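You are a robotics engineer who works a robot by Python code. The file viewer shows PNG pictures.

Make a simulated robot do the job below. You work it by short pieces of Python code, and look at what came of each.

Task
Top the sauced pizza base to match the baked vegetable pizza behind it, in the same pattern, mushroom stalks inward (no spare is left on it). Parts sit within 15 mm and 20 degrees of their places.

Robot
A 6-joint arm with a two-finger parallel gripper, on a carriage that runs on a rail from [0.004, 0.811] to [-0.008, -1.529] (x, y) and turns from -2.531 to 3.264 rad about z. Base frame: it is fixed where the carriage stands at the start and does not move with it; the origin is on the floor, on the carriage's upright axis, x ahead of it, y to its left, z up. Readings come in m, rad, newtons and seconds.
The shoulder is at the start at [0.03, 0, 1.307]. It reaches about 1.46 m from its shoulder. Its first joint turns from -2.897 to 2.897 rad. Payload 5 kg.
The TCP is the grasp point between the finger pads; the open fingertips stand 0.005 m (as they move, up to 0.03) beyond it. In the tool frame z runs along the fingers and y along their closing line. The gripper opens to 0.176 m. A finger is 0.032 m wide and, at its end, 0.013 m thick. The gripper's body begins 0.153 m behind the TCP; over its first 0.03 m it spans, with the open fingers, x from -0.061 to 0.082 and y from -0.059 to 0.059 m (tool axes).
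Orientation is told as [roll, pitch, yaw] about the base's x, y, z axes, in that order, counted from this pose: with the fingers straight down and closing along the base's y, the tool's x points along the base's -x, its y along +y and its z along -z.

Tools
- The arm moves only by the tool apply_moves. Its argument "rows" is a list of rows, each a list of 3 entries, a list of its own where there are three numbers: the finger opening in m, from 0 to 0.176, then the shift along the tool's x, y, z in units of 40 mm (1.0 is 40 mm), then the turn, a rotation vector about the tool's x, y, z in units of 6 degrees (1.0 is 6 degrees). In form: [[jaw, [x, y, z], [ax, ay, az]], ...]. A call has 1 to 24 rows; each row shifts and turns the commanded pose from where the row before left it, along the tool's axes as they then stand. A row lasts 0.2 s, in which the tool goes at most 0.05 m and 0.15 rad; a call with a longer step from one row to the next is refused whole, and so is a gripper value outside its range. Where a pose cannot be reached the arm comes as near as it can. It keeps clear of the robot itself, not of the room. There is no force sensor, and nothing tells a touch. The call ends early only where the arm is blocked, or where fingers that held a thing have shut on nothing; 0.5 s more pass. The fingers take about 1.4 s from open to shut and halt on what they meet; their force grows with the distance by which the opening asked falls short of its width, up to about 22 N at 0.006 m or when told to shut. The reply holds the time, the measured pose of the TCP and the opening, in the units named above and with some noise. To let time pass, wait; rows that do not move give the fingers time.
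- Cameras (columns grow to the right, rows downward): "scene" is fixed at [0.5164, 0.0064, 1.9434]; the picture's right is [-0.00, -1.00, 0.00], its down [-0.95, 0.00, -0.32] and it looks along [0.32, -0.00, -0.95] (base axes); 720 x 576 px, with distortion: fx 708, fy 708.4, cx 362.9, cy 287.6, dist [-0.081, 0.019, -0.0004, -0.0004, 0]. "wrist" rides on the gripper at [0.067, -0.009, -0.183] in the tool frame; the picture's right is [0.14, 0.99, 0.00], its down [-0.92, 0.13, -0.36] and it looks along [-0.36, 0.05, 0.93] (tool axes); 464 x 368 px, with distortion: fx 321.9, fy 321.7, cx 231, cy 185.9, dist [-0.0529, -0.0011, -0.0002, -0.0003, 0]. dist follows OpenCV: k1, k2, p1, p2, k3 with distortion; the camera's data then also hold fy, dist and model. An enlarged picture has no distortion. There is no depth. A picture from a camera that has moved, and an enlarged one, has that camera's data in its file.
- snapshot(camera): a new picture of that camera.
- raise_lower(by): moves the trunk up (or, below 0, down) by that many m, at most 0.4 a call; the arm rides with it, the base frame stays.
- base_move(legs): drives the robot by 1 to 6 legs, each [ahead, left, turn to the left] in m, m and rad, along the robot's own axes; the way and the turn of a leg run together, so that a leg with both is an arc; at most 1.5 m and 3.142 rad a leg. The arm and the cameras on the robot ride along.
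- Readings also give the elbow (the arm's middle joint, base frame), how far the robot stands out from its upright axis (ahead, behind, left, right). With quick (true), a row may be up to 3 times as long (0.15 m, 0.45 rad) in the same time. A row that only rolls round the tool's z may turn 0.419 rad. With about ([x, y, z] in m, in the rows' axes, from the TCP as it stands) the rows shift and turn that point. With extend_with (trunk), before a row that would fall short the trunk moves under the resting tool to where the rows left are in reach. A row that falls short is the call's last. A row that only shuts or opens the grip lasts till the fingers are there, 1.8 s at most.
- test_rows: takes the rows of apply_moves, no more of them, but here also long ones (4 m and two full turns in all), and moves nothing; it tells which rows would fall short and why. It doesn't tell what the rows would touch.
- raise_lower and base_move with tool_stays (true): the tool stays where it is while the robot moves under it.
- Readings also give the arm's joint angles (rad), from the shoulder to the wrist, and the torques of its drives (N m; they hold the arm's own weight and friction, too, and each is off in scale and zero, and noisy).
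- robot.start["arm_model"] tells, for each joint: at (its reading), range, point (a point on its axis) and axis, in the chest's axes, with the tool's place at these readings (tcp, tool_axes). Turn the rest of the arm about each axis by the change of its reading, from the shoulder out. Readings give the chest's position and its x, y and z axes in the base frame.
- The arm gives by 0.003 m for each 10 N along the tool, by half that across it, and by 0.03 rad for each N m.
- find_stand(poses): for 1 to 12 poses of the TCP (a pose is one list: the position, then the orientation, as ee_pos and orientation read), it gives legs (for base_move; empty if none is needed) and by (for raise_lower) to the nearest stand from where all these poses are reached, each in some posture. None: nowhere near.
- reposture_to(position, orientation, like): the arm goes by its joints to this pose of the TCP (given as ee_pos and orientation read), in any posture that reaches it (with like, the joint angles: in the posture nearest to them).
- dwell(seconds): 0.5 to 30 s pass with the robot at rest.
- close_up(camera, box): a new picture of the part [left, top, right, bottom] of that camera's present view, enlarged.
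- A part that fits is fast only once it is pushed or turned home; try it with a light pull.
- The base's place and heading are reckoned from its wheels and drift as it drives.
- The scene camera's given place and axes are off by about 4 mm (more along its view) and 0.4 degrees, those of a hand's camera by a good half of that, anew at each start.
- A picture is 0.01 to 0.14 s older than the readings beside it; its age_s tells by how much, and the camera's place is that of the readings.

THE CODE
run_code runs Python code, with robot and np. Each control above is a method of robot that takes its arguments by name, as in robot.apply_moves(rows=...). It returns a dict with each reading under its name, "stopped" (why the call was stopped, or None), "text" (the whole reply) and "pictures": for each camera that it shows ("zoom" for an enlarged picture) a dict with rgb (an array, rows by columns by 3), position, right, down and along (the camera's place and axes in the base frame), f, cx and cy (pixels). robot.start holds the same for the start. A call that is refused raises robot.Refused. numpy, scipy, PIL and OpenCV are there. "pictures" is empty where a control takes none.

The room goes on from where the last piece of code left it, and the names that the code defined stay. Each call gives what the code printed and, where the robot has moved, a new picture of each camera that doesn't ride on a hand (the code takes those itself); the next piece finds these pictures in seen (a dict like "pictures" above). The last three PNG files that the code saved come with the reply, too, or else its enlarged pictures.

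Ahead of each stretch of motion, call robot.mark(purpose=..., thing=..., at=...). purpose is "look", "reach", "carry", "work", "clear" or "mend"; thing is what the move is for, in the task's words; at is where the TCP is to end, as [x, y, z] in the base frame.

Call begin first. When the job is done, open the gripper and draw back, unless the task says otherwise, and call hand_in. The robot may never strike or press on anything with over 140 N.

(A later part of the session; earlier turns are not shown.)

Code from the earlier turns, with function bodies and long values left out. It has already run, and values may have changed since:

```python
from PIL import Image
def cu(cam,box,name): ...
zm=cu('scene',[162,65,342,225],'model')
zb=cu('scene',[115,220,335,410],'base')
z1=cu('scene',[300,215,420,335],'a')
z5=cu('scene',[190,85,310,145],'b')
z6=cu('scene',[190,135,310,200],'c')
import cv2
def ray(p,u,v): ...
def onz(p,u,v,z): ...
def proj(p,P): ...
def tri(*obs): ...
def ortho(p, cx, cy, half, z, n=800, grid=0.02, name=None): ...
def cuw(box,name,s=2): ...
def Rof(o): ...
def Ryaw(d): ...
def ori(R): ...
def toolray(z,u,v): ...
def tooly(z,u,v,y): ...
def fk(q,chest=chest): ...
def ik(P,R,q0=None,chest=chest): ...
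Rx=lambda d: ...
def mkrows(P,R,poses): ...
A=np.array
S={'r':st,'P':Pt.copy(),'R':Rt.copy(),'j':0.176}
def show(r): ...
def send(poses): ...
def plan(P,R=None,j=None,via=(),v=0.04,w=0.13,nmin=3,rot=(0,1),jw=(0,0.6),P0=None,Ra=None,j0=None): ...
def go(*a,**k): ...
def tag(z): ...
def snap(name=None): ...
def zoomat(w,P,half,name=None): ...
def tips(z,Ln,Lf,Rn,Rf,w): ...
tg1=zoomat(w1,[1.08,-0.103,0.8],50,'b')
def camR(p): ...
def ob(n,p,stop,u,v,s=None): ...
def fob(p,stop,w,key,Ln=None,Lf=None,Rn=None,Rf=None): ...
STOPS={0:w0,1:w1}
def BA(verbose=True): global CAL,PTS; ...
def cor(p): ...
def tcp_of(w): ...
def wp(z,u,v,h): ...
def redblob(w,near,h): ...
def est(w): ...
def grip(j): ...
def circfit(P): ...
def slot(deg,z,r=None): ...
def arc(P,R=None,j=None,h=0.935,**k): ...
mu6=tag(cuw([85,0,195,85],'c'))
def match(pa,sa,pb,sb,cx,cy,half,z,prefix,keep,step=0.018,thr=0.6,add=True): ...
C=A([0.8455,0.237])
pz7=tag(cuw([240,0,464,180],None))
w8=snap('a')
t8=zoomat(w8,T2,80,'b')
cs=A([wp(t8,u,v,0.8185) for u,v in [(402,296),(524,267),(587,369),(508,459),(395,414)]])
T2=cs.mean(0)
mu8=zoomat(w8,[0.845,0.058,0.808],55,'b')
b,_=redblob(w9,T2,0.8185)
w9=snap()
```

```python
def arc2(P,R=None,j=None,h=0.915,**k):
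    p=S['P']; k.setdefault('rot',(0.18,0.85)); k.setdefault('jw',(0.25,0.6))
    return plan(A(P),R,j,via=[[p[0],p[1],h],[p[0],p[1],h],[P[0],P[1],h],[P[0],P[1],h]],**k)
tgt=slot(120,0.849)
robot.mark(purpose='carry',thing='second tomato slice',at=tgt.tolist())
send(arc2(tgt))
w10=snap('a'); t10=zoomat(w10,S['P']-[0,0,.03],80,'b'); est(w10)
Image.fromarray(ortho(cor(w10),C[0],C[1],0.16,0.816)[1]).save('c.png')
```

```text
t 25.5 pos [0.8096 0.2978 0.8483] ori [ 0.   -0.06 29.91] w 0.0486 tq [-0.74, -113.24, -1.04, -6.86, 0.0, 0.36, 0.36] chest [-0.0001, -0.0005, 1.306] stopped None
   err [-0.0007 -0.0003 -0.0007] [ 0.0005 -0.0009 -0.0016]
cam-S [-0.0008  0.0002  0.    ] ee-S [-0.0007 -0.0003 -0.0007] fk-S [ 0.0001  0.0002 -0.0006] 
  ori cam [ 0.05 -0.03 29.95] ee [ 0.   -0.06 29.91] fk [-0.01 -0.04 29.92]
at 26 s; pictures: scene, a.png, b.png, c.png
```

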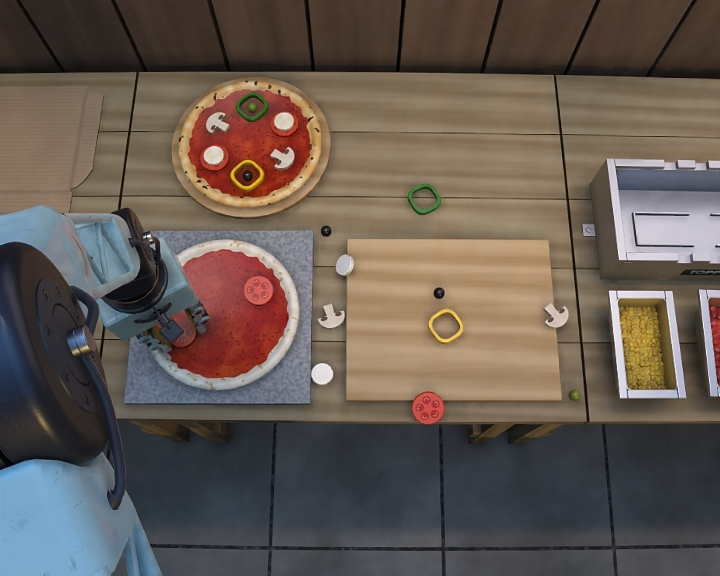

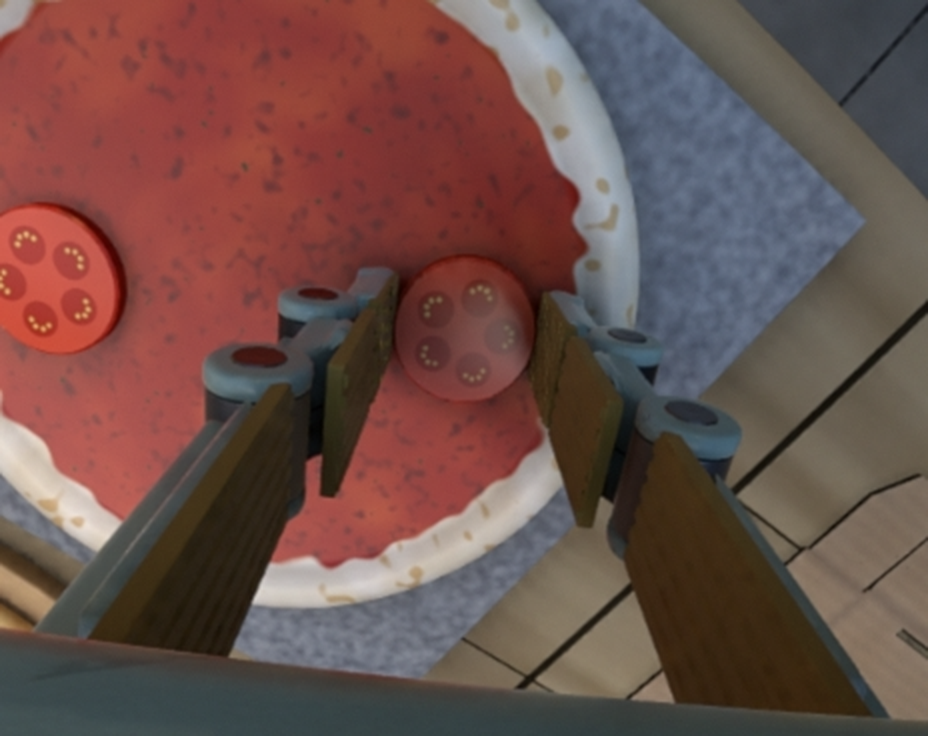

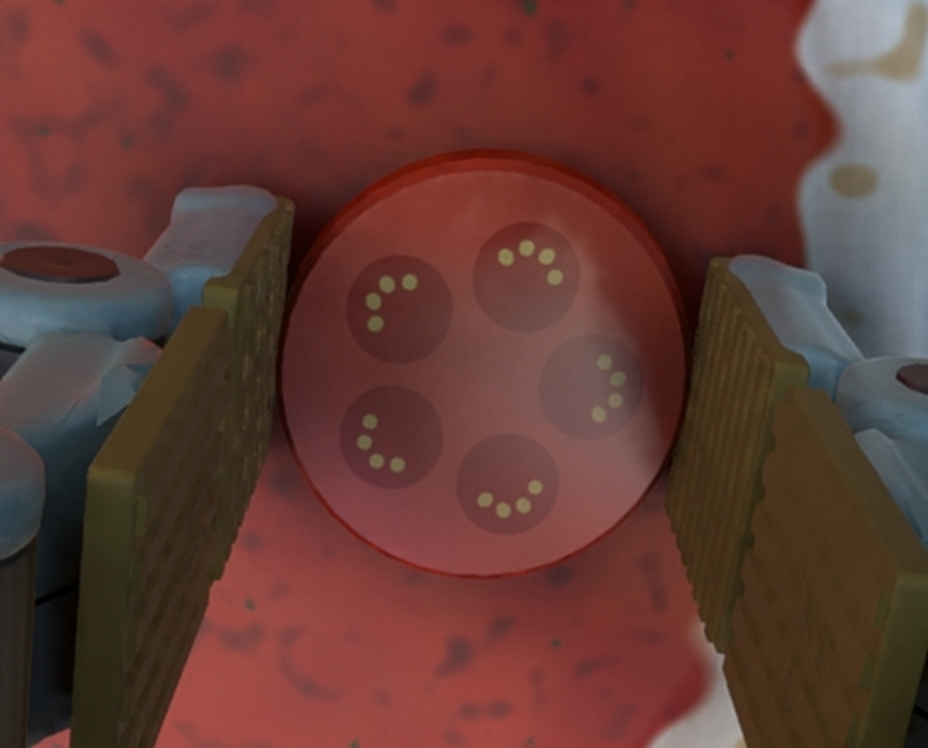

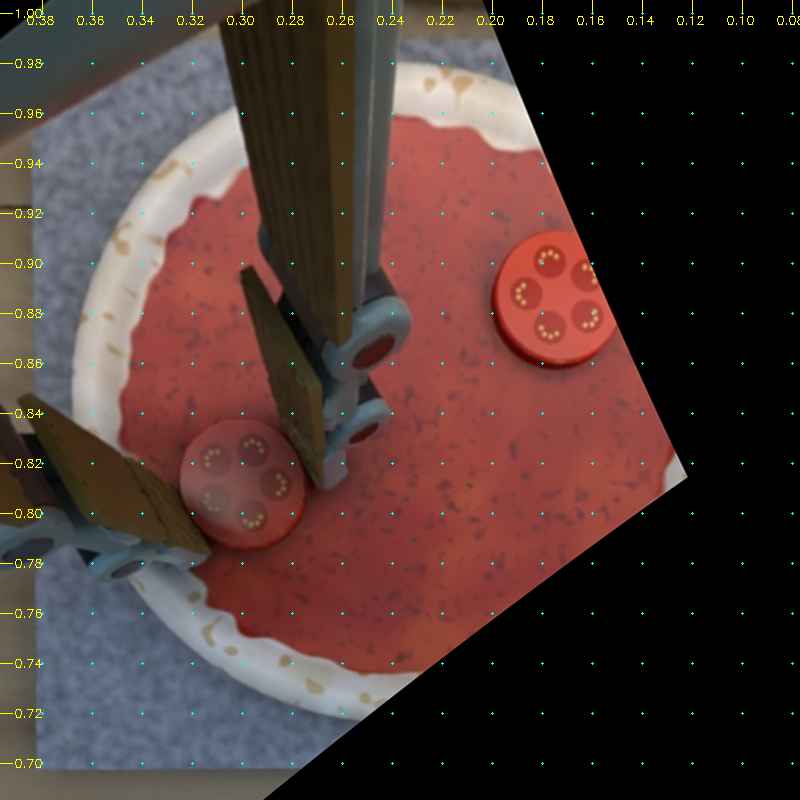

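```python
pz10=tag(cuw([30,0,270,150],None)); STOPS[10]=w10; STOPS[8]=w8
o=match(pz7,7,pz10,10,C[0],C[1],0.13,0.8155,'saucec',lambda P:np.linalg.norm(P[:2]-C)<0.092,step=0.022,thr=0.7)
for n,a,b,c in [('mA1',(297,293),(333,441),(223,427)),('mA2',(463,351),(463,478),(181,440)),('mA3',(668,199),(650,386),(156,502)),('mA4',(567,115),(576,340),(187,501))]:
    ob(n,mu6,6,*a); ob(n,mu8,8,*b); ob(n,z1,None,*c)
BA(['saucec','mA','ol','slab','bcorner','seam','gring'])
robot.mark(purpose='clear',thing='second tomato slice',at=tgt.tolist())
grip(0.058)
def ringfit(p,near,h,col):
    raw,_=ortho(cor(p),near[0],near[1],0.045,h,n=450,grid=0); a=raw.astype(float)
    m=((a[...,1]>1.25*a[...,0])&(a[...,1]>1.25*a[...,2])) if col=='g' else ((a[...,1]>1.75*a[...,2])&(a[...,1]>0.66*a[...,0])&(a[...,0]>110))
    cs,_=cv2.findContours(cv2.morphologyEx(m.astype(np.uint8),cv2.MORPH_CLOSE,np.ones((5,5))),cv2.RETR_EXTERNAL,cv2.CHAIN_APPROX_NONE)
    c=max(cs,key=cv2.contourArea)[:,0]; P=np.c_[near[0]+.045-(c[:,1]+.5)*.0002,near[1]+.045-(c[:,0]+.5)*.0002]
    cc=circfit(P)[0]; d=P-cc; th=np.arctan2(d[:,1],d[:,0]); r=np.linalg.norm(d,axis=1)
    k=np.linalg.lstsq(np.c_[np.ones_like(th),np.cos(4*th),np.sin(4*th),np.cos(2*th),np.sin(2*th)],r,rcond=None)[0]
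    return cc,'corner deg',round(np.degrees(np.arctan2(k[2],k[1]))/4,1),'flat',round(2*(k[0]-np.hypot(k[1],k[2])),4),'corner',round(2*(k[0]+np.hypot(k[1],k[2])),4),'oval',round(np.hypot(k[3],k[4]),4)
zg=cu('scene',[380,165,470,235],'a'); zy=cu('scene',[400,275,490,355],'b')
print(ringfit(zg,[1.06,-0.106],0.804,'g')); print(ringfit(tg1,[1.06,-0.106],0.804,'g')); print(ringfit(zy,[0.825,-0.135],0.815,'y'))
print('model',ringfit(z5,[1.24,0.205],0.82,'g'),ringfit(z6,[1.10,0.205],0.82,'y'))
print(circfit([onz(cor(zm),u,v,0.816) for u,v in [(365,59),(98,295),(612,270),(345,517)]]))
zt=cu('scene',[215,255,305,325],'c')
```

```text
cost 12.542599978049449 94 max 1.9681047317211646 cal [ 0.0001  0.0014  0.0035 -0.0064  0.0035 -0.0049 -0.0011  0.0011  0.0012
 -0.0016 -0.0018  0.0013] 
sd [0.0032 0.0032 0.002  0.0027 0.0026 0.0013 0.0005 0.0005 0.0007 0.0021
 0.0023 0.0011]
tips {'72': np.float64(0.0289), 'open': np.float64(0.0044)} 0.015647432883533752
bcorner [ 0.9803 -0.3192  0.8098] [0.0008 0.0006 0.0018]
gring [ 1.0595 -0.1064  0.8074] [0.0008 0.0007 0.0015]
mA1 [0.8648 0.0544 0.8051] [0.0004 0.0004 0.0011]
mA2 [0.8597 0.0688 0.8053] [0.0004 0.0004 0.0011]
mA3 [0.8379 0.0768 0.8054] [0.0004 0.0004 0.0011]
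mA4 [0.8379 0.0662 0.806 ] [0.0004 0.0004 0.0011]
olA [0.9963 0.0659 0.8042] [0.0012 0.0006 0.0021]
olB [ 0.8815 -0.1257  0.813 ] [0.0007 0.0008 0.0017]
saucec01 [0.8301 0.2224 0.8156] [0.0005 0.0005 0.0015]
saucec02 [0.8302 0.2009 0.8155] [0.0005 0.0004 0.0015]
saucec03 [0.8302 0.1793 0.8155] [0.0005 0.0004 0.0015]
saucec04 [0.8085 0.244  0.8155] [0.0004 0.0005 0.0015]
saucec05 [0.8085 0.2224 0.8155] [0.0004 0.0005 0.0015]
saucec06 [0.8086 0.2008 0.8155] [0.0004 0.0004 0.0015]
saucec07 [0.8086 0.1793 0.8154] [0.0004 0.0004 0.0015]
saucec08 [0.7869 0.2656 0.8154] [0.0004 0.0006 0.0016]
saucec09 [0.7869 0.244  0.8155] [0.0004 0.0005 0.0016]
saucec10 [0.7869 0.2224 0.8155] [0.0004 0.0005 0.0015]
saucec11 [0.787  0.2008 0.8155] [0.0004 0.0004 0.0015]
saucec12 [0.7653 0.2656 0.8155] [0.0005 0.0006 0.0016]
saucec13 [0.7653 0.244  0.8156] [0.0005 0.0005 0.0016]
saucec14 [0.7653 0.2224 0.8155] [0.0005 0.0005 0.0015]
seam [ 0.9319 -0.3638  0.7989] [0.0006 0.0007 0.0016]
slabc [0.9964 0.0882 0.8078] [0.0014 0.0005 0.0023]
t 26.3 pos [0.8095 0.2976 0.8481] ori [ 0.   -0.17 29.91] w 0.0579 tq [-0.74, -116.34, -1.49, -7.79, 0.11, -0.18, 0.34] chest [0.0001, -0.0005, 1.306] stopped None
   err [-0.0008 -0.0005 -0.0009] [ 0.0015 -0.0026 -0.0016]
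a (579, 720, 3) {'position': array([0.5164, 0.0064, 1.9434]), 'right': array([-0.0008, -1.    ,  0.    ]), 'down': array([-0.9469,  0.0008, -0.3215]), 'along': array([ 0.3215, -0.0003, -0.9469]), 'f': 5635.8, 'cx': -136.1, 'cy': 988.2, 'age_s': 0.105}
b (579, 720, 3) {'position': array([0.5164, 0.0064, 1.9434]), 'right': array([-0.0008, -1.    ,  0.    ]), 'down': array([-0.9469,  0.0008, -0.3215]), 'along': array([ 0.3215, -0.0003, -0.9469]), 'f': 5105.6, 'cx': -233.8, 'cy': 91.1, 'age_s': 0.105}
(array([ 1.0591, -0.1061]), 'corner deg', np.float64(-16.6), 'flat', np.float64(0.0535), 'corner', np.float64(0.0601), 'oval', np.float64(0.0004))
(array([ 1.0603, -0.1066]), 'corner deg', np.float64(-17.4), 'flat', np.float64(0.0552), 'corner', np.float64(0.0618), 'oval', np.float64(0.0014))
(array([ 0.8238, -0.1347]), 'corner deg', np.float64(-11.7), 'flat', np.float64(0.0539), 'corner', np.float64(0.0604), 'oval', np.float64(0.0003))
model (array([1.2367, 0.206 ]), 'corner deg', np.float64(0.1), 'flat', np.float64(0.0534), 'corner', np.float64(0.0599), 'oval', np.float64(0.0008)) (array([1.0968, 0.2068]), 'corner deg', np.float64(0.2), 'flat', np.float64(0.0531), 'corner', np.float64(0.0597), 'oval', np.float64(0.0004))
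(array([1.1658, 0.2063]), np.float64(0.1302293087295476), np.float64(0.0006180710333699549))
c (579, 720, 3) {'position': array([0.5164, 0.0064, 1.9434]), 'right': array([-0.0008, -1.    ,  0.    ]), 'down': array([-0.9469,  0.0008, -0.3215]), 'along': array([ 0.3215, -0.0003, -0.9469]), 'f': 5635.8, 'cx': 1181.2, 'cy': 269.8, 'age_s': 0.105}
at 26 s; pictures: scene, a.png, b.png, c.png
```

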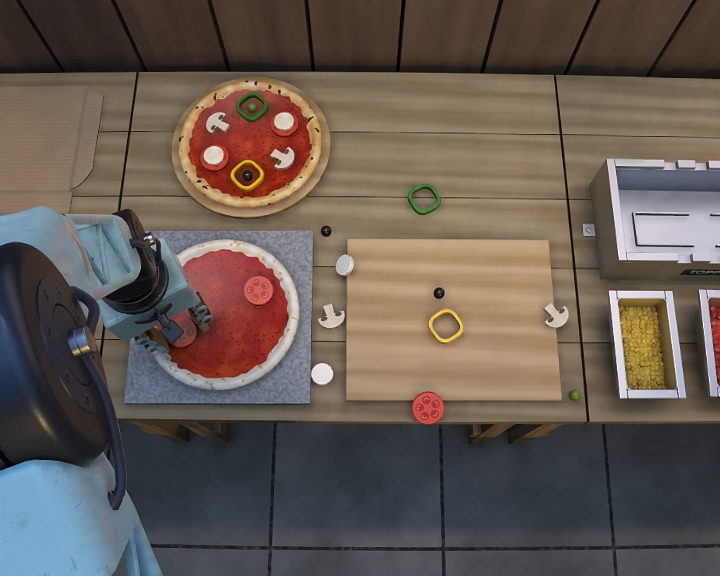

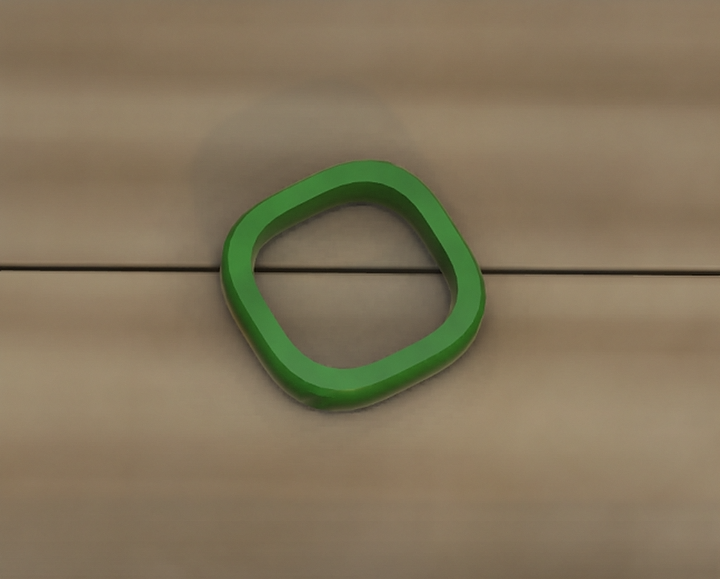

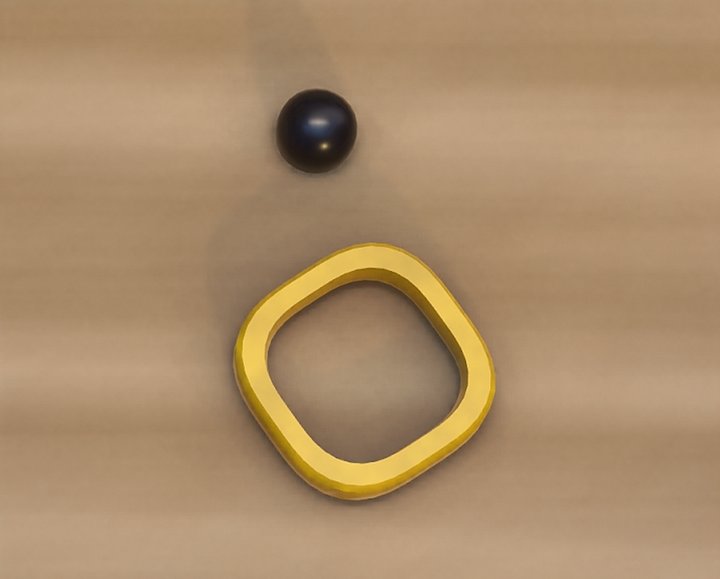

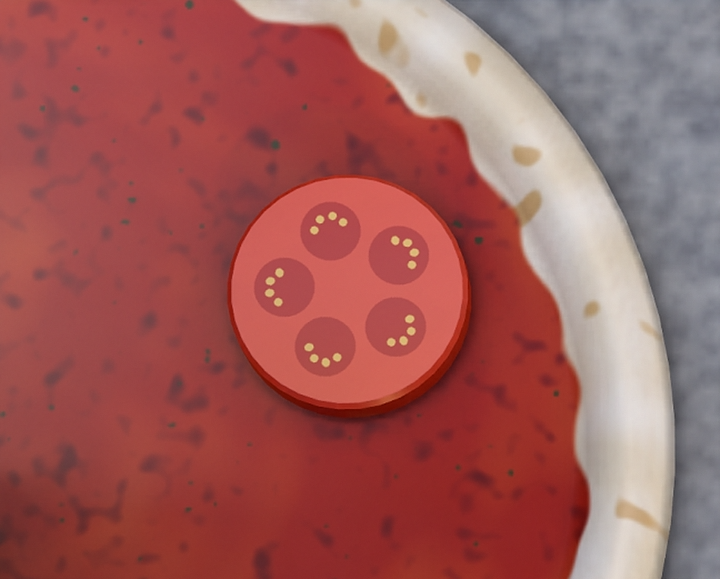

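```python
RP=0.070
G=A([1.0595,-0.1063])
robot.mark(purpose='reach',thing='green pepper ring',at=[G[0],G[1],0.831])
send(arc([G[0],G[1],0.854],Ryaw(28),j=0.07,h=0.915))
w11=snap('a'); t11=zoomat(w11,[*G,0.806],80,'b'); est(w11); print(ringfit(t11,G,0.803,'g'))
```

```text
t 30.6 pos [ 1.0595 -0.1075  0.8541] ori [ 0.   -0.06 28.07] w 0.0703 tq [-1.12, -134.97, -1.38, -12.35, -0.18, -0.3, 0.33] chest [0.0, -0.0005, 1.306] stopped None
   err [ 0.     -0.0012  0.0001] [ 0.0005 -0.0009  0.0013]
cam-S [-0.0001 -0.002  -0.0003] ee-S [ 0.     -0.0012  0.0001] fk-S [ 0.0006 -0.0001 -0.0005] 
  ori cam [-0.    0.11 28.01] ee [ 0.   -0.06 28.07] fk [ 0.01  0.02 28.08]
(array([ 1.0593, -0.1076]), 'corner deg', np.float64(-16.8), 'flat', np.float64(0.0533), 'corner', np.float64(0.0599), 'oval', np.float64(0.0002))
at 31 s; pictures: scene, a.png, b.png
```

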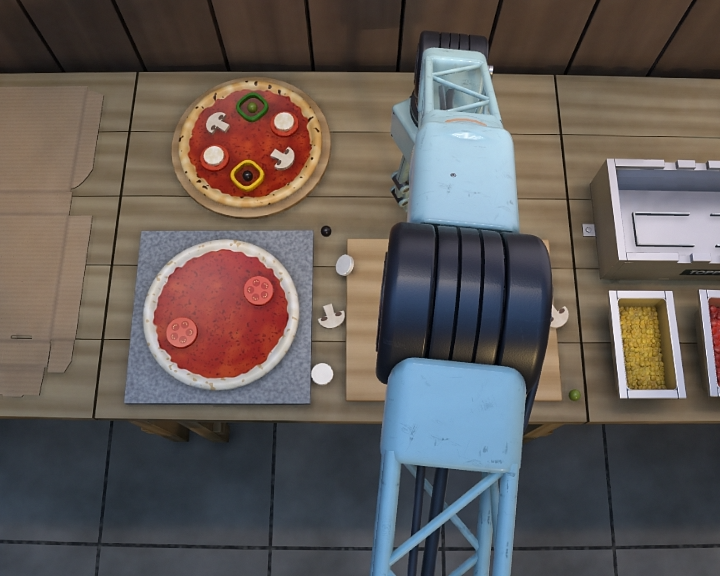

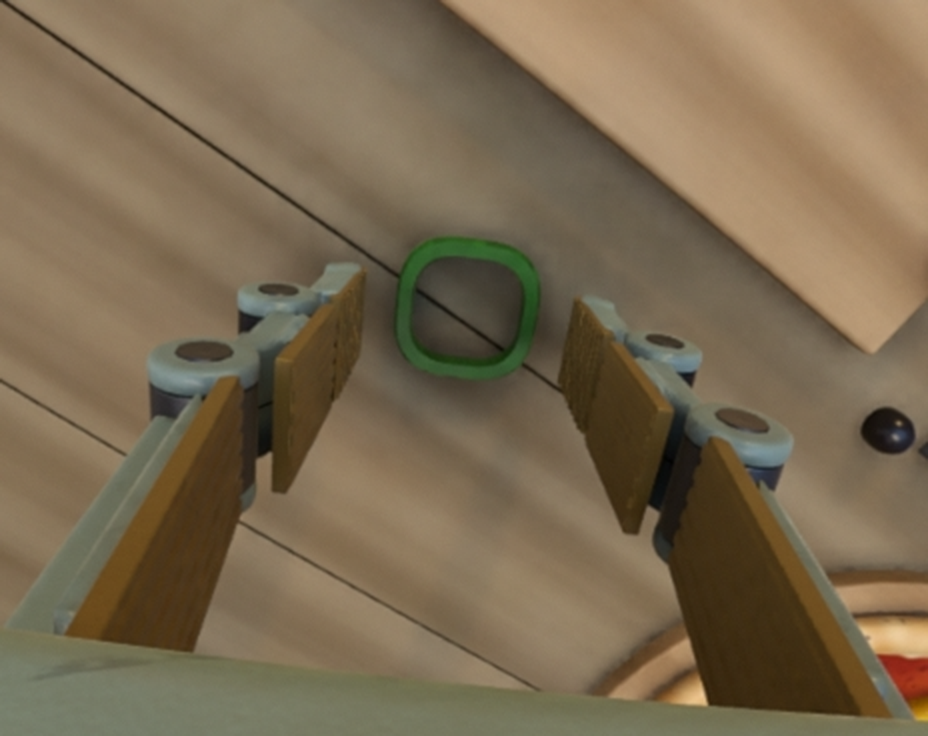

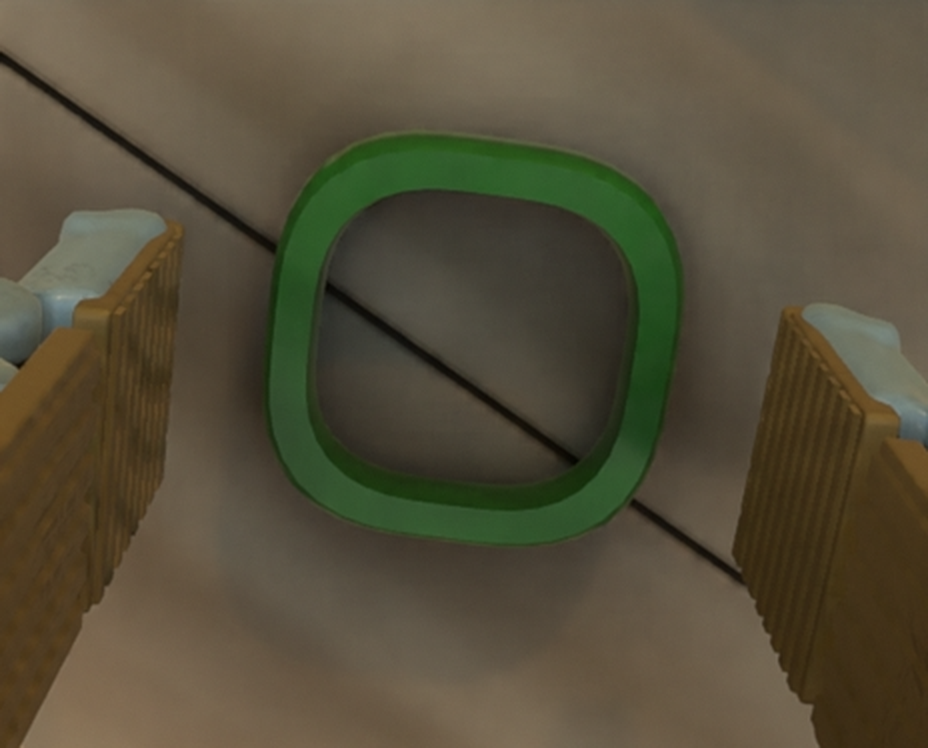

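```python
oa11=zoomat(w11,PTS['olA'],40,'c')
robot.mark(purpose='reach',thing='green pepper ring',at=[G[0],G[1],0.8315])
go(A([G[0],G[1]+.0003,0.8315]),v=0.012)
w12=snap(); f=ringfit(w12,G,0.803,'g'); print(f)
if np.linalg.norm(f[0]-G)<0.004: grip(0.0505)
w12=snap(); t12=zoomat(w12,[*G,0.806],80,'b'); est(w12); print(ringfit(t12,G,0.803,'g'),tcp_of(w12))
```

```text
t 31.5 pos [ 1.0598 -0.1069  0.8312] ori [ 0.    0.06 28.07] w 0.0703 tq [-0.45, -134.79, -1.52, -12.16, -0.16, -0.18, 0.39] chest [0.0004, -0.0005, 1.306] stopped None
   err [ 0.0003 -0.0009 -0.0003] [-0.0005  0.0009  0.0013]
(array([ 1.0601, -0.1066]), 'corner deg', np.float64(-16.7), 'flat', np.float64(0.0535), 'corner', np.float64(0.0596), 'oval', np.float64(0.0002))
t 32.6 pos [ 1.0596 -0.1069  0.8312] ori [ 0.    0.06 28.07] w 0.0573 tq [-0.37, -134.37, -1.66, -12.09, -0.07, -0.19, 0.39] chest [0.0001, -0.0005, 1.306] stopped None
   err [ 0.0001 -0.0009 -0.0003] [-0.0005  0.0009  0.0013]
cam-S [ 0.0001 -0.0008 -0.0003] ee-S [ 0.0001 -0.0009 -0.0003] fk-S [ 0.0007 -0.0005 -0.0007] 
  ori cam [ 0.04  0.01 27.93] ee [ 0.    0.06 28.07] fk [ 0.04  0.07 28.08]
(array([ 1.0598, -0.1065]), 'corner deg', np.float64(-17.1), 'flat', np.float64(0.0531), 'corner', np.float64(0.06), 'oval', np.float64(0.0004)) (array([ 1.0596, -0.1068,  0.8312]), array([ 0.0357,  0.0055, 27.9302]))
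at 33 s; pictures: scene, c.png, b.png
```

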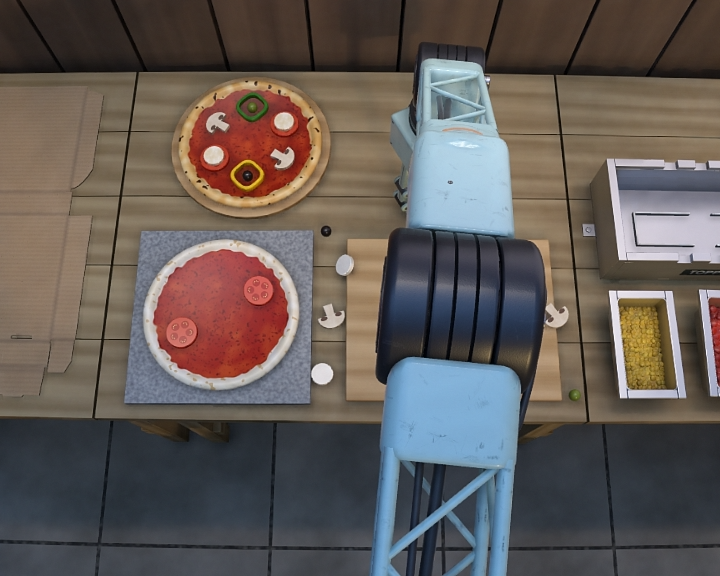

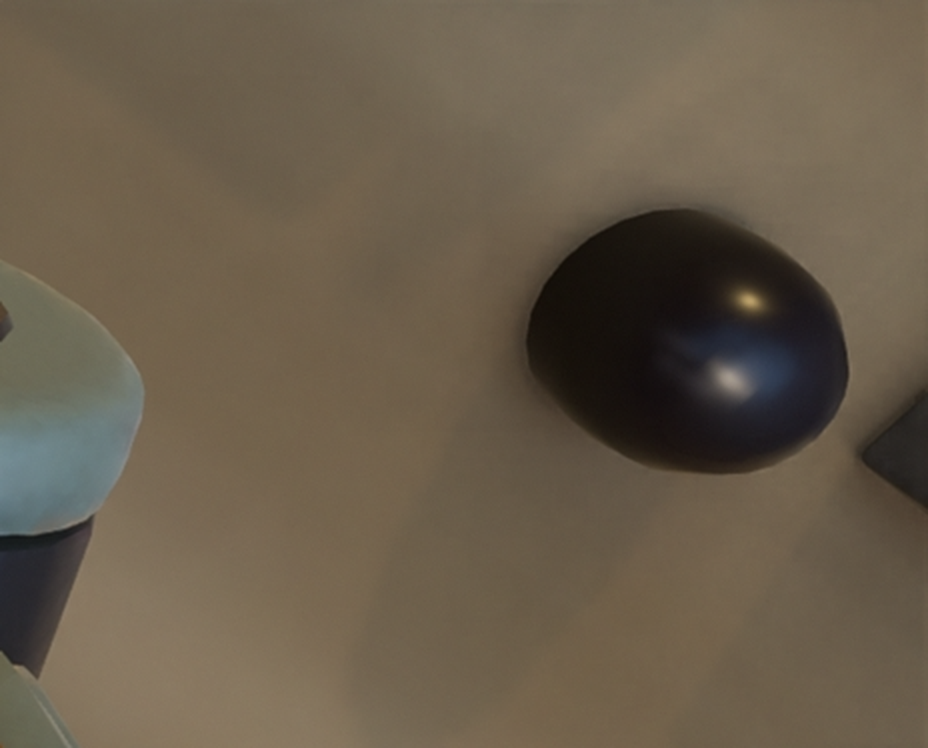

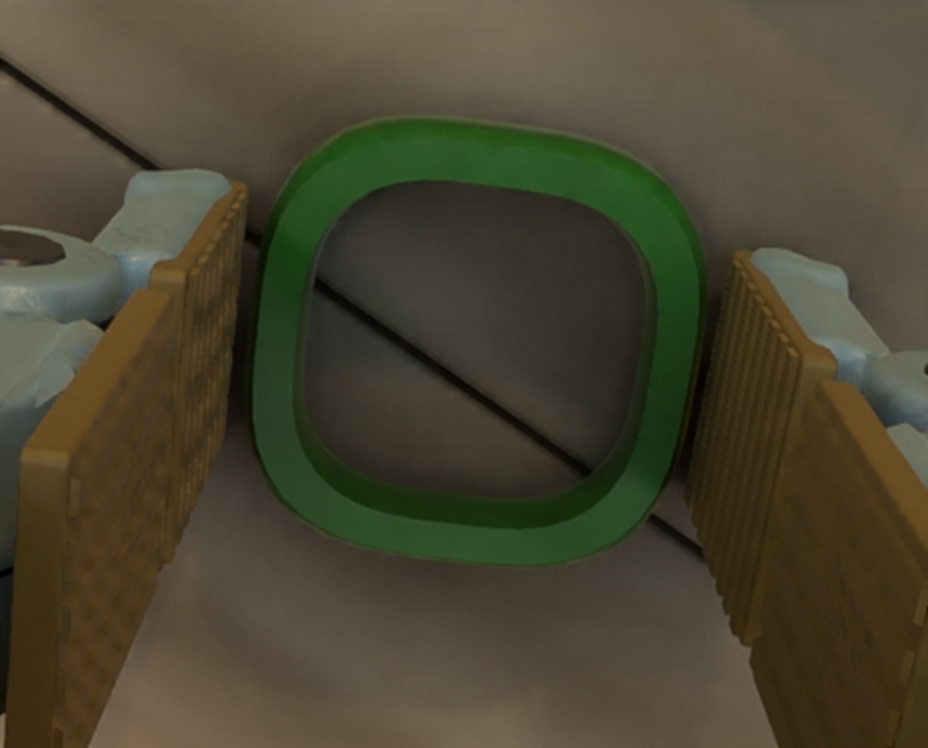

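```python
tgt=slot(0,0.8497)
robot.mark(purpose='carry',thing='green pepper ring',at=tgt.tolist())
send(arc2(tgt,Ryaw(45),h=0.915))
w13=snap('a'); t13=zoomat(w13,S['P']-[0,0,.03],80,'b'); est(w13); print(ringfit(t13,tgt,0.821,'g'),tgt)
```

```text
t 36.3 pos [0.9154 0.2374 0.8505] ori [ 0.17  0.   45.03] w 0.0573 tq [-1.11, -124.17, -1.56, -9.78, 0.19, -0.06, 0.35] chest [0.0002, -0.0005, 1.306] stopped None
   err [-0.0001  0.0004  0.0008] [0.0021 0.0021 0.0006]
cam-S [-0.0001 -0.0022 -0.0006] ee-S [-0.0001  0.0004  0.0008] fk-S [ 0.0006 -0.0006 -0.0006] 
  ori cam [ 0.08  0.07 44.96] ee [ 0.17  0.   45.03] fk [ 0.06 -0.08 45.07]
(array([0.9154, 0.2351]), 'corner deg', np.float64(1.2), 'flat', np.float64(0.0481), 'corner', np.float64(0.0539), 'oval', np.float64(0.0002)) [0.9155 0.237  0.8497]
at 36 s; pictures: scene, a.png, b.png
```

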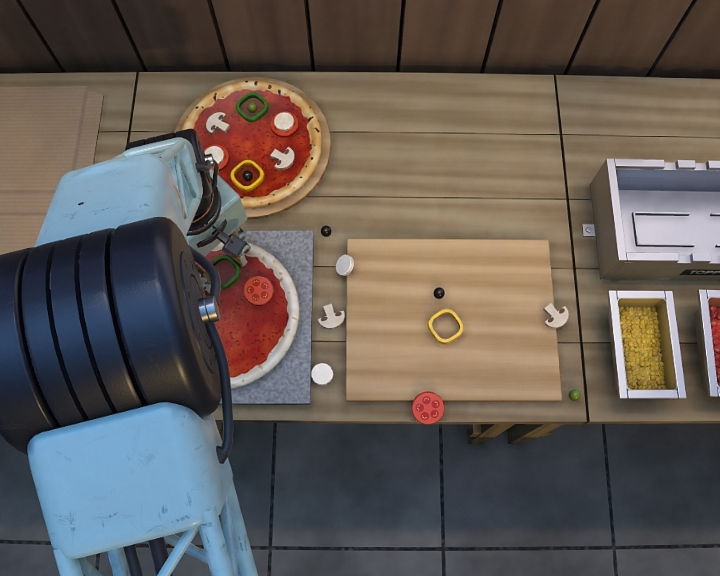

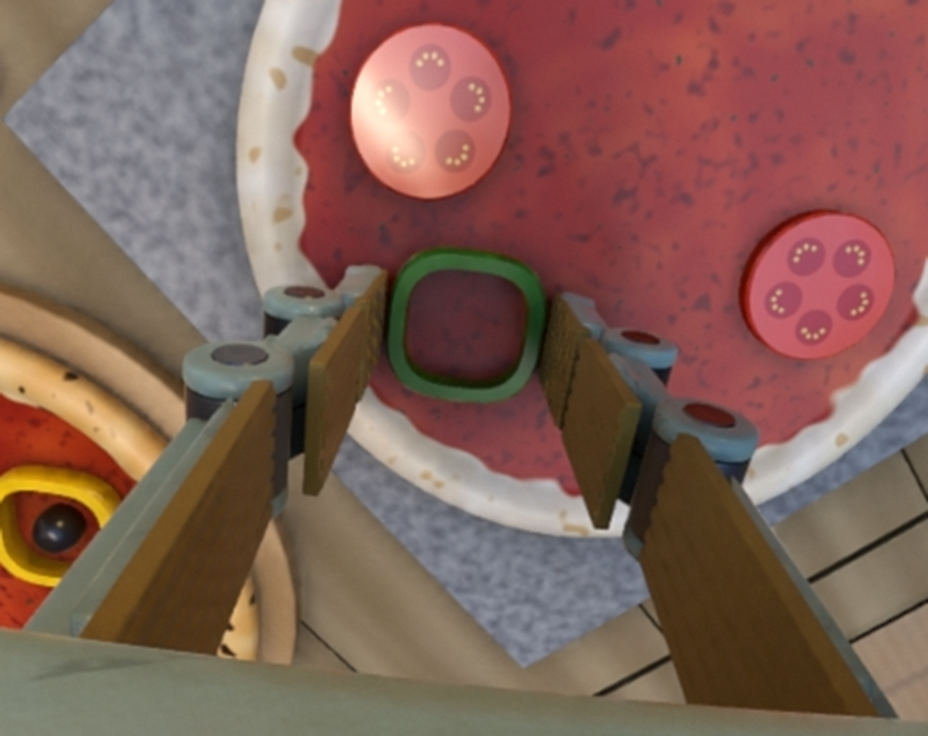

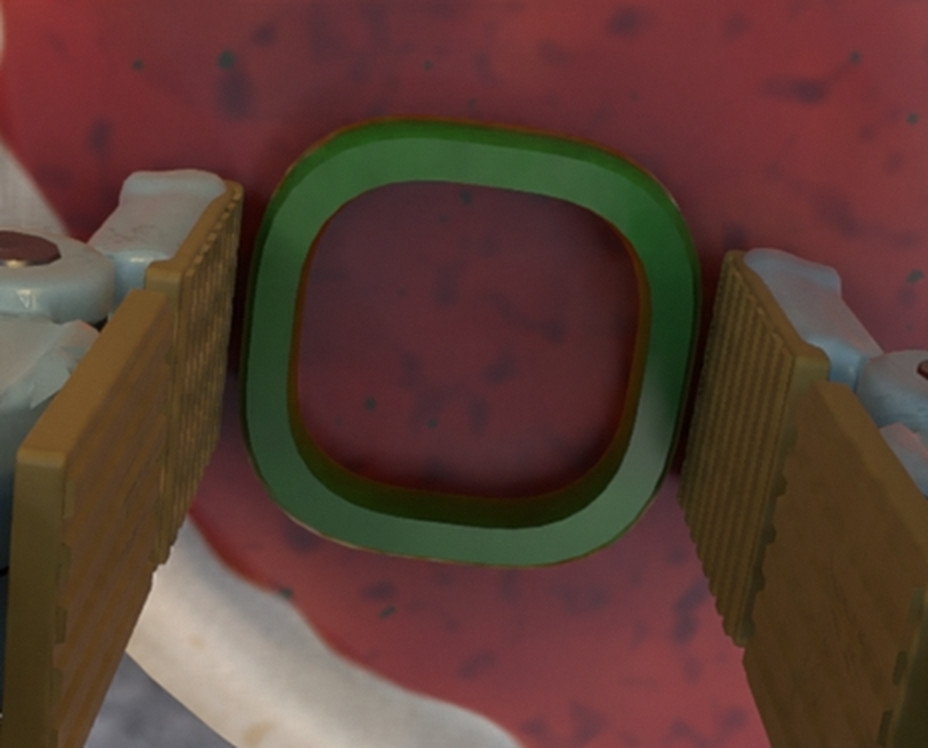

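```python
om13=zoomat(w13,[1.097,0.207,0.82],45,'c')
robot.mark(purpose='clear',thing='green pepper ring',at=tgt.tolist())
grip(0.065)
Y=A([0.8238,-0.1347])
robot.mark(purpose='reach',thing='yellow pepper ring',at=[Y[0],Y[1],0.8435])
send(arc([Y[0],Y[1],0.866],Ryaw(33.3),j=0.073,h=0.915))
w14=snap('a'); t14=zoomat(w14,[*Y,0.818],80,'b'); est(w14); print(ringfit(t14,Y,0.815,'y'))
```

```text
t 37.1 pos [0.9153 0.237  0.8505] ori [ 0.17 -0.11 45.03] w 0.0651 tq [-0.86, -123.51, -1.51, -9.73, -0.04, -0.29, 0.3] chest [0.0001, -0.0005, 1.306] stopped None
   err [-0.0002  0.      0.0008] [0.0035 0.0007 0.0006]
t 40.8 pos [ 0.8225 -0.1356  0.8651] ori [ 0.06 -0.29 33.52] w 0.0731 tq [-1.11, -112.92, -1.17, -7.51, -0.01, -0.33, 0.23] chest [0.0002, -0.0005, 1.306] stopped None
   err [-0.0013 -0.0009 -0.0009] [ 0.0036 -0.0036  0.0038]
cam-S [-0.0011 -0.0011 -0.0005] ee-S [-0.0013 -0.0009 -0.0009] fk-S [-0.002  -0.0004 -0.0011] 
  ori cam [ 0.02 -0.3  33.36] ee [ 0.06 -0.29 33.52] fk [ 0.13 -0.25 33.35]
(array([ 0.8239, -0.1343]), 'corner deg', np.float64(-12.0), 'flat', np.float64(0.0536), 'corner', np.float64(0.0604), 'oval', np.float64(0.0005))
at 41 s; pictures: scene, c.png, a.png, b.png
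```

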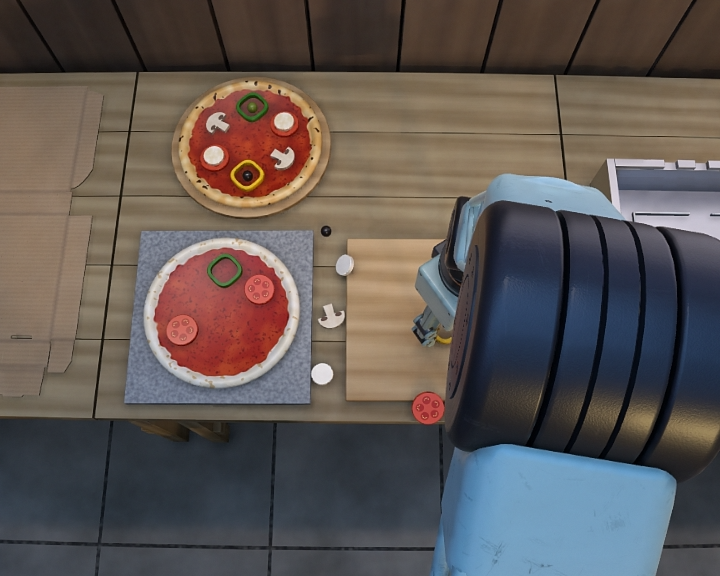

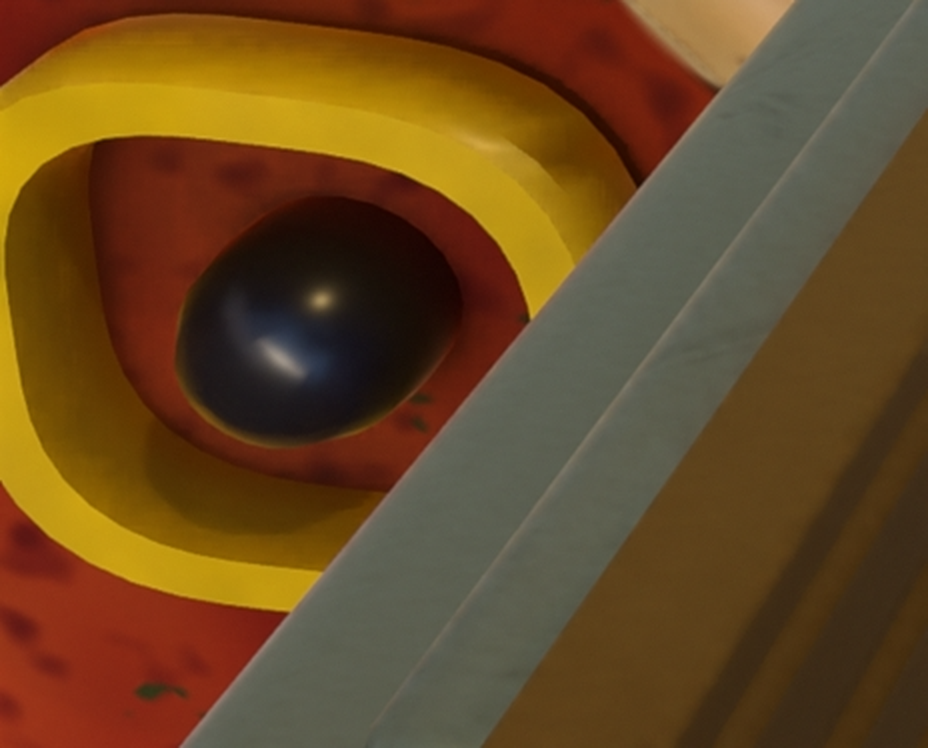

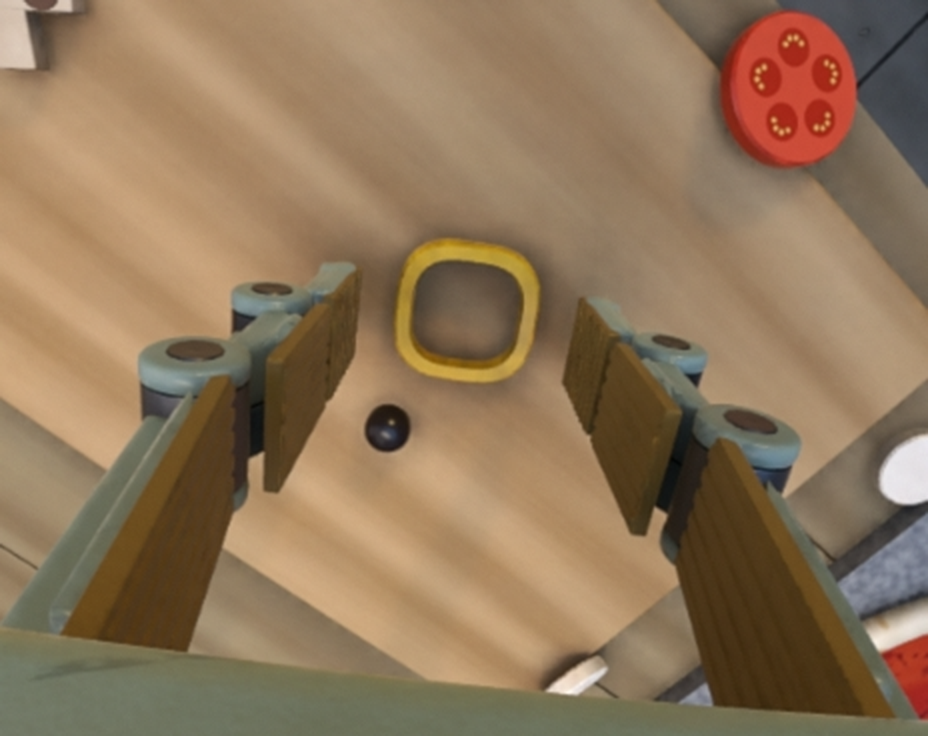

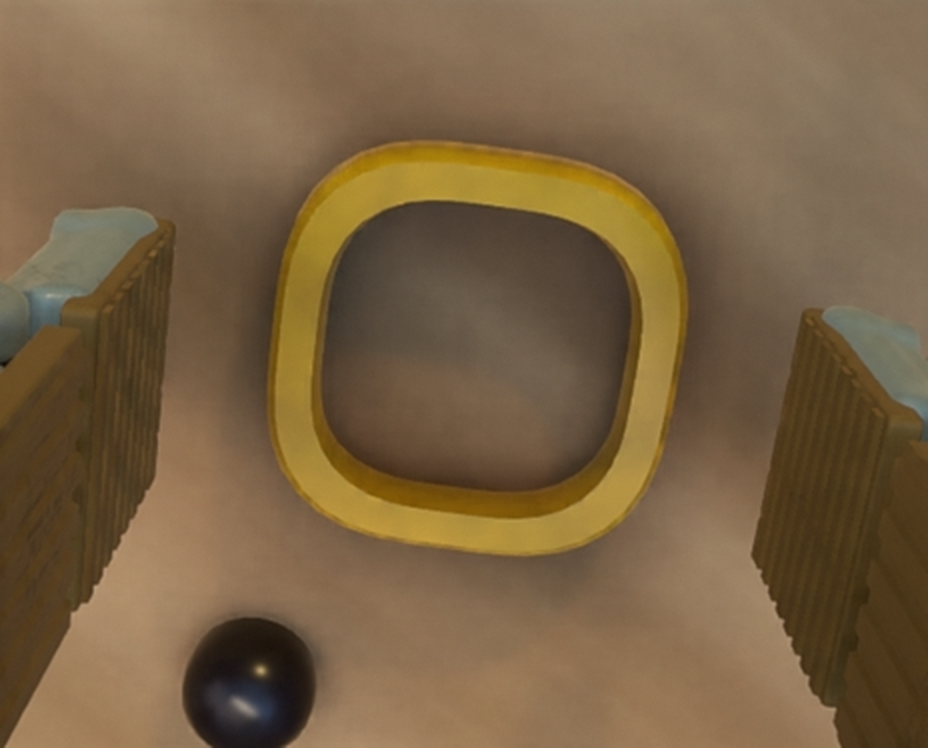

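```python
zb2=cu('scene',[115,220,335,410],'a')
def basepose(z):
    o=match(zb,None,z,None,0.8455,0.237,0.15,0.8165,'x',lambda P:np.linalg.norm(P[:2]-[0.8455,0.237])<0.105,step=0.014,thr=0.8,add=False)
    P=A([a[0][:2] for a in o]);Q=A([a[1][:2] for a in o])
    M,inl=cv2.estimateAffinePartial2D((P-C0)*1000,(Q-C0)*1000,ransacReprojThreshold=0.7)
    return C0+M[:,2]/1000,np.degrees(np.arctan2(M[1,0],M[0,0])),int(inl.sum()),np.hypot(M[0,0],M[1,0])
C0=circfit([onz(cor(zb),u,v,0.816) for u,v in [(366,60),(112,300),(588,275),(335,516)]])[0]
print(C0,basepose(zb2)); print('before release',basepose(w13))
print(ringfit(zb2,slot(0,0),0.821,'g'))
ortho(cor(zb2),C[0],C[1],0.16,0.82,name='b');
ob14=zoomat(w14,PTS['olB'],40,'c')
```

```text
a (579, 720, 3) {'position': array([0.5164, 0.0064, 1.9434]), 'right': array([-0.0008, -1.    ,  0.    ]), 'down': array([-0.9469,  0.0008, -0.3215]), 'along': array([ 0.3215, -0.0003, -0.9469]), 'f': 2132.1, 'cx': 779.7, 'cy': 205.5, 'age_s': 0.132}
[0.8456 0.237 ] (array([0.8487, 0.2362]), np.float64(-0.9275213483917346), 117, np.float64(1.0000577462053537))
before release (array([0.8469, 0.2343]), np.float64(-0.2007690707116838), 38, np.float64(0.9891973194870678))
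(array([0.9177, 0.2347]), 'corner deg', np.float64(-1.0), 'flat', np.float64(0.0525), 'corner', np.float64(0.0588), 'oval', np.float64(0.0004))
at 41 s; pictures: a.png, b.png, c.png
```

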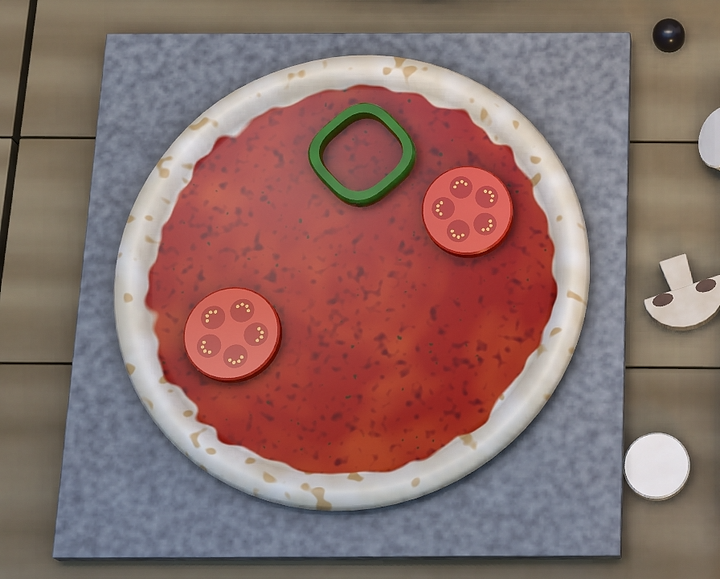

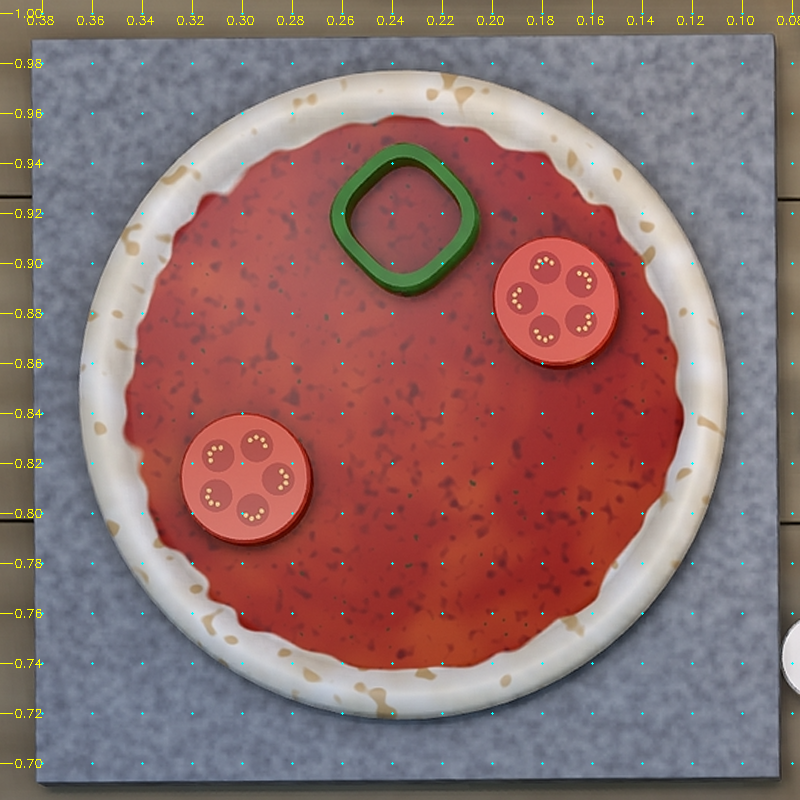

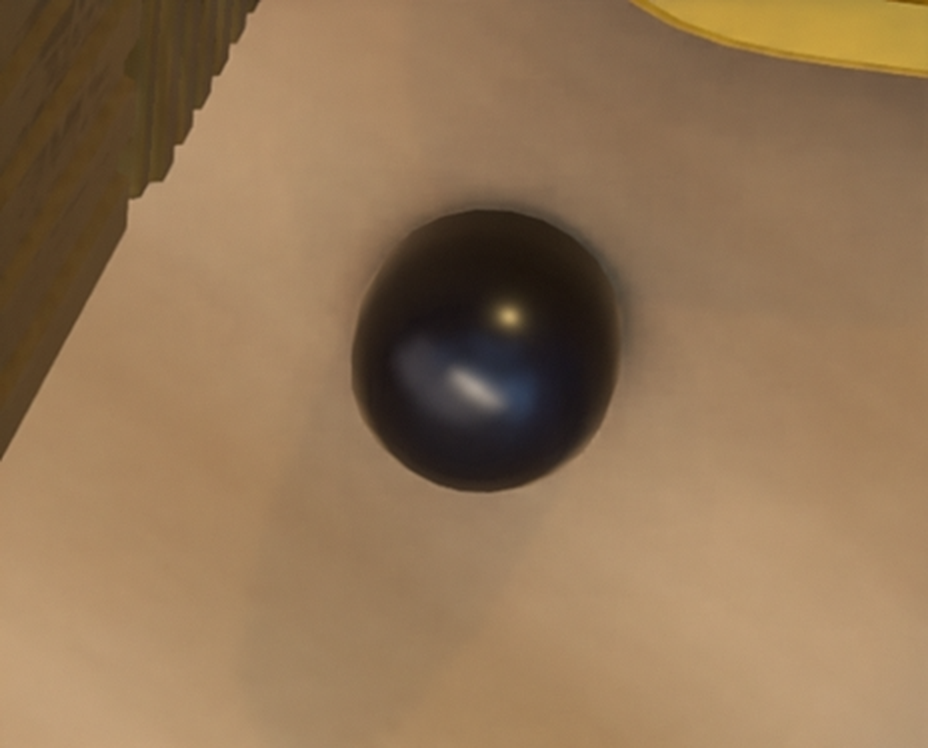

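```python
C=A([0.8487,0.2362]); BY=-0.9
robot.mark(purpose='reach',thing='yellow pepper ring',at=[Y[0],Y[1],0.8435])
go(A([Y[0]+.0008,Y[1]+.0008,0.844]),Ryaw(4),v=0.012,w=0.14)
w15=snap(); f=ringfit(w15,Y,0.815,'y'); print(f)
if np.linalg.norm(f[0]-Y)<0.004: grip(0.054)
w15=snap(); t15=zoomat(w15,[*Y,0.818],80,'b'); est(w15); print(ringfit(t15,Y,0.815,'y'),tcp_of(w15))
```

```text
t 42.2 pos [ 0.8243 -0.1345  0.8444] ori [0.   0.11 3.84] w 0.0731 tq [-0.8, -113.59, -1.51, -7.27, 0.11, -0.29, 0.18] chest [0.0, -0.0005, 1.306] stopped None
   err [-0.0003 -0.0006  0.0004] [-0.0001  0.002  -0.0028]
(array([ 0.8236, -0.1345]), 'corner deg', np.float64(-14.7), 'flat', np.float64(0.0542), 'corner', np.float64(0.06), 'oval', np.float64(0.0009))
t 43.1 pos [ 0.8242 -0.1345  0.8442] ori [-0.11  0.11  4.18] w 0.0559 tq [-0.63, -114.45, -1.12, -6.87, -0.04, -0.26, 0.31] chest [0.0001, -0.0005, 1.306] stopped None
   err [-0.0004 -0.0006  0.0002] [-0.0021  0.0019  0.0032]
cam-S [0.0001 0.     0.0005] ee-S [-0.0004 -0.0006  0.0002] fk-S [ 0.0003 -0.0013 -0.    ] 
  ori cam [0.   0.13 4.17] ee [-0.11  0.11  4.18] fk [-0.06  0.04  4.12]
(array([ 0.8251, -0.1338]), 'corner deg', np.float64(-17.4), 'flat', np.float64(0.0482), 'corner', np.float64(0.0531), 'oval', np.float64(0.0004)) (array([ 0.8247, -0.1339,  0.8445]), array([0.0026, 0.1252, 4.1724]))
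at 43 s; pictures: scene, b.png
```

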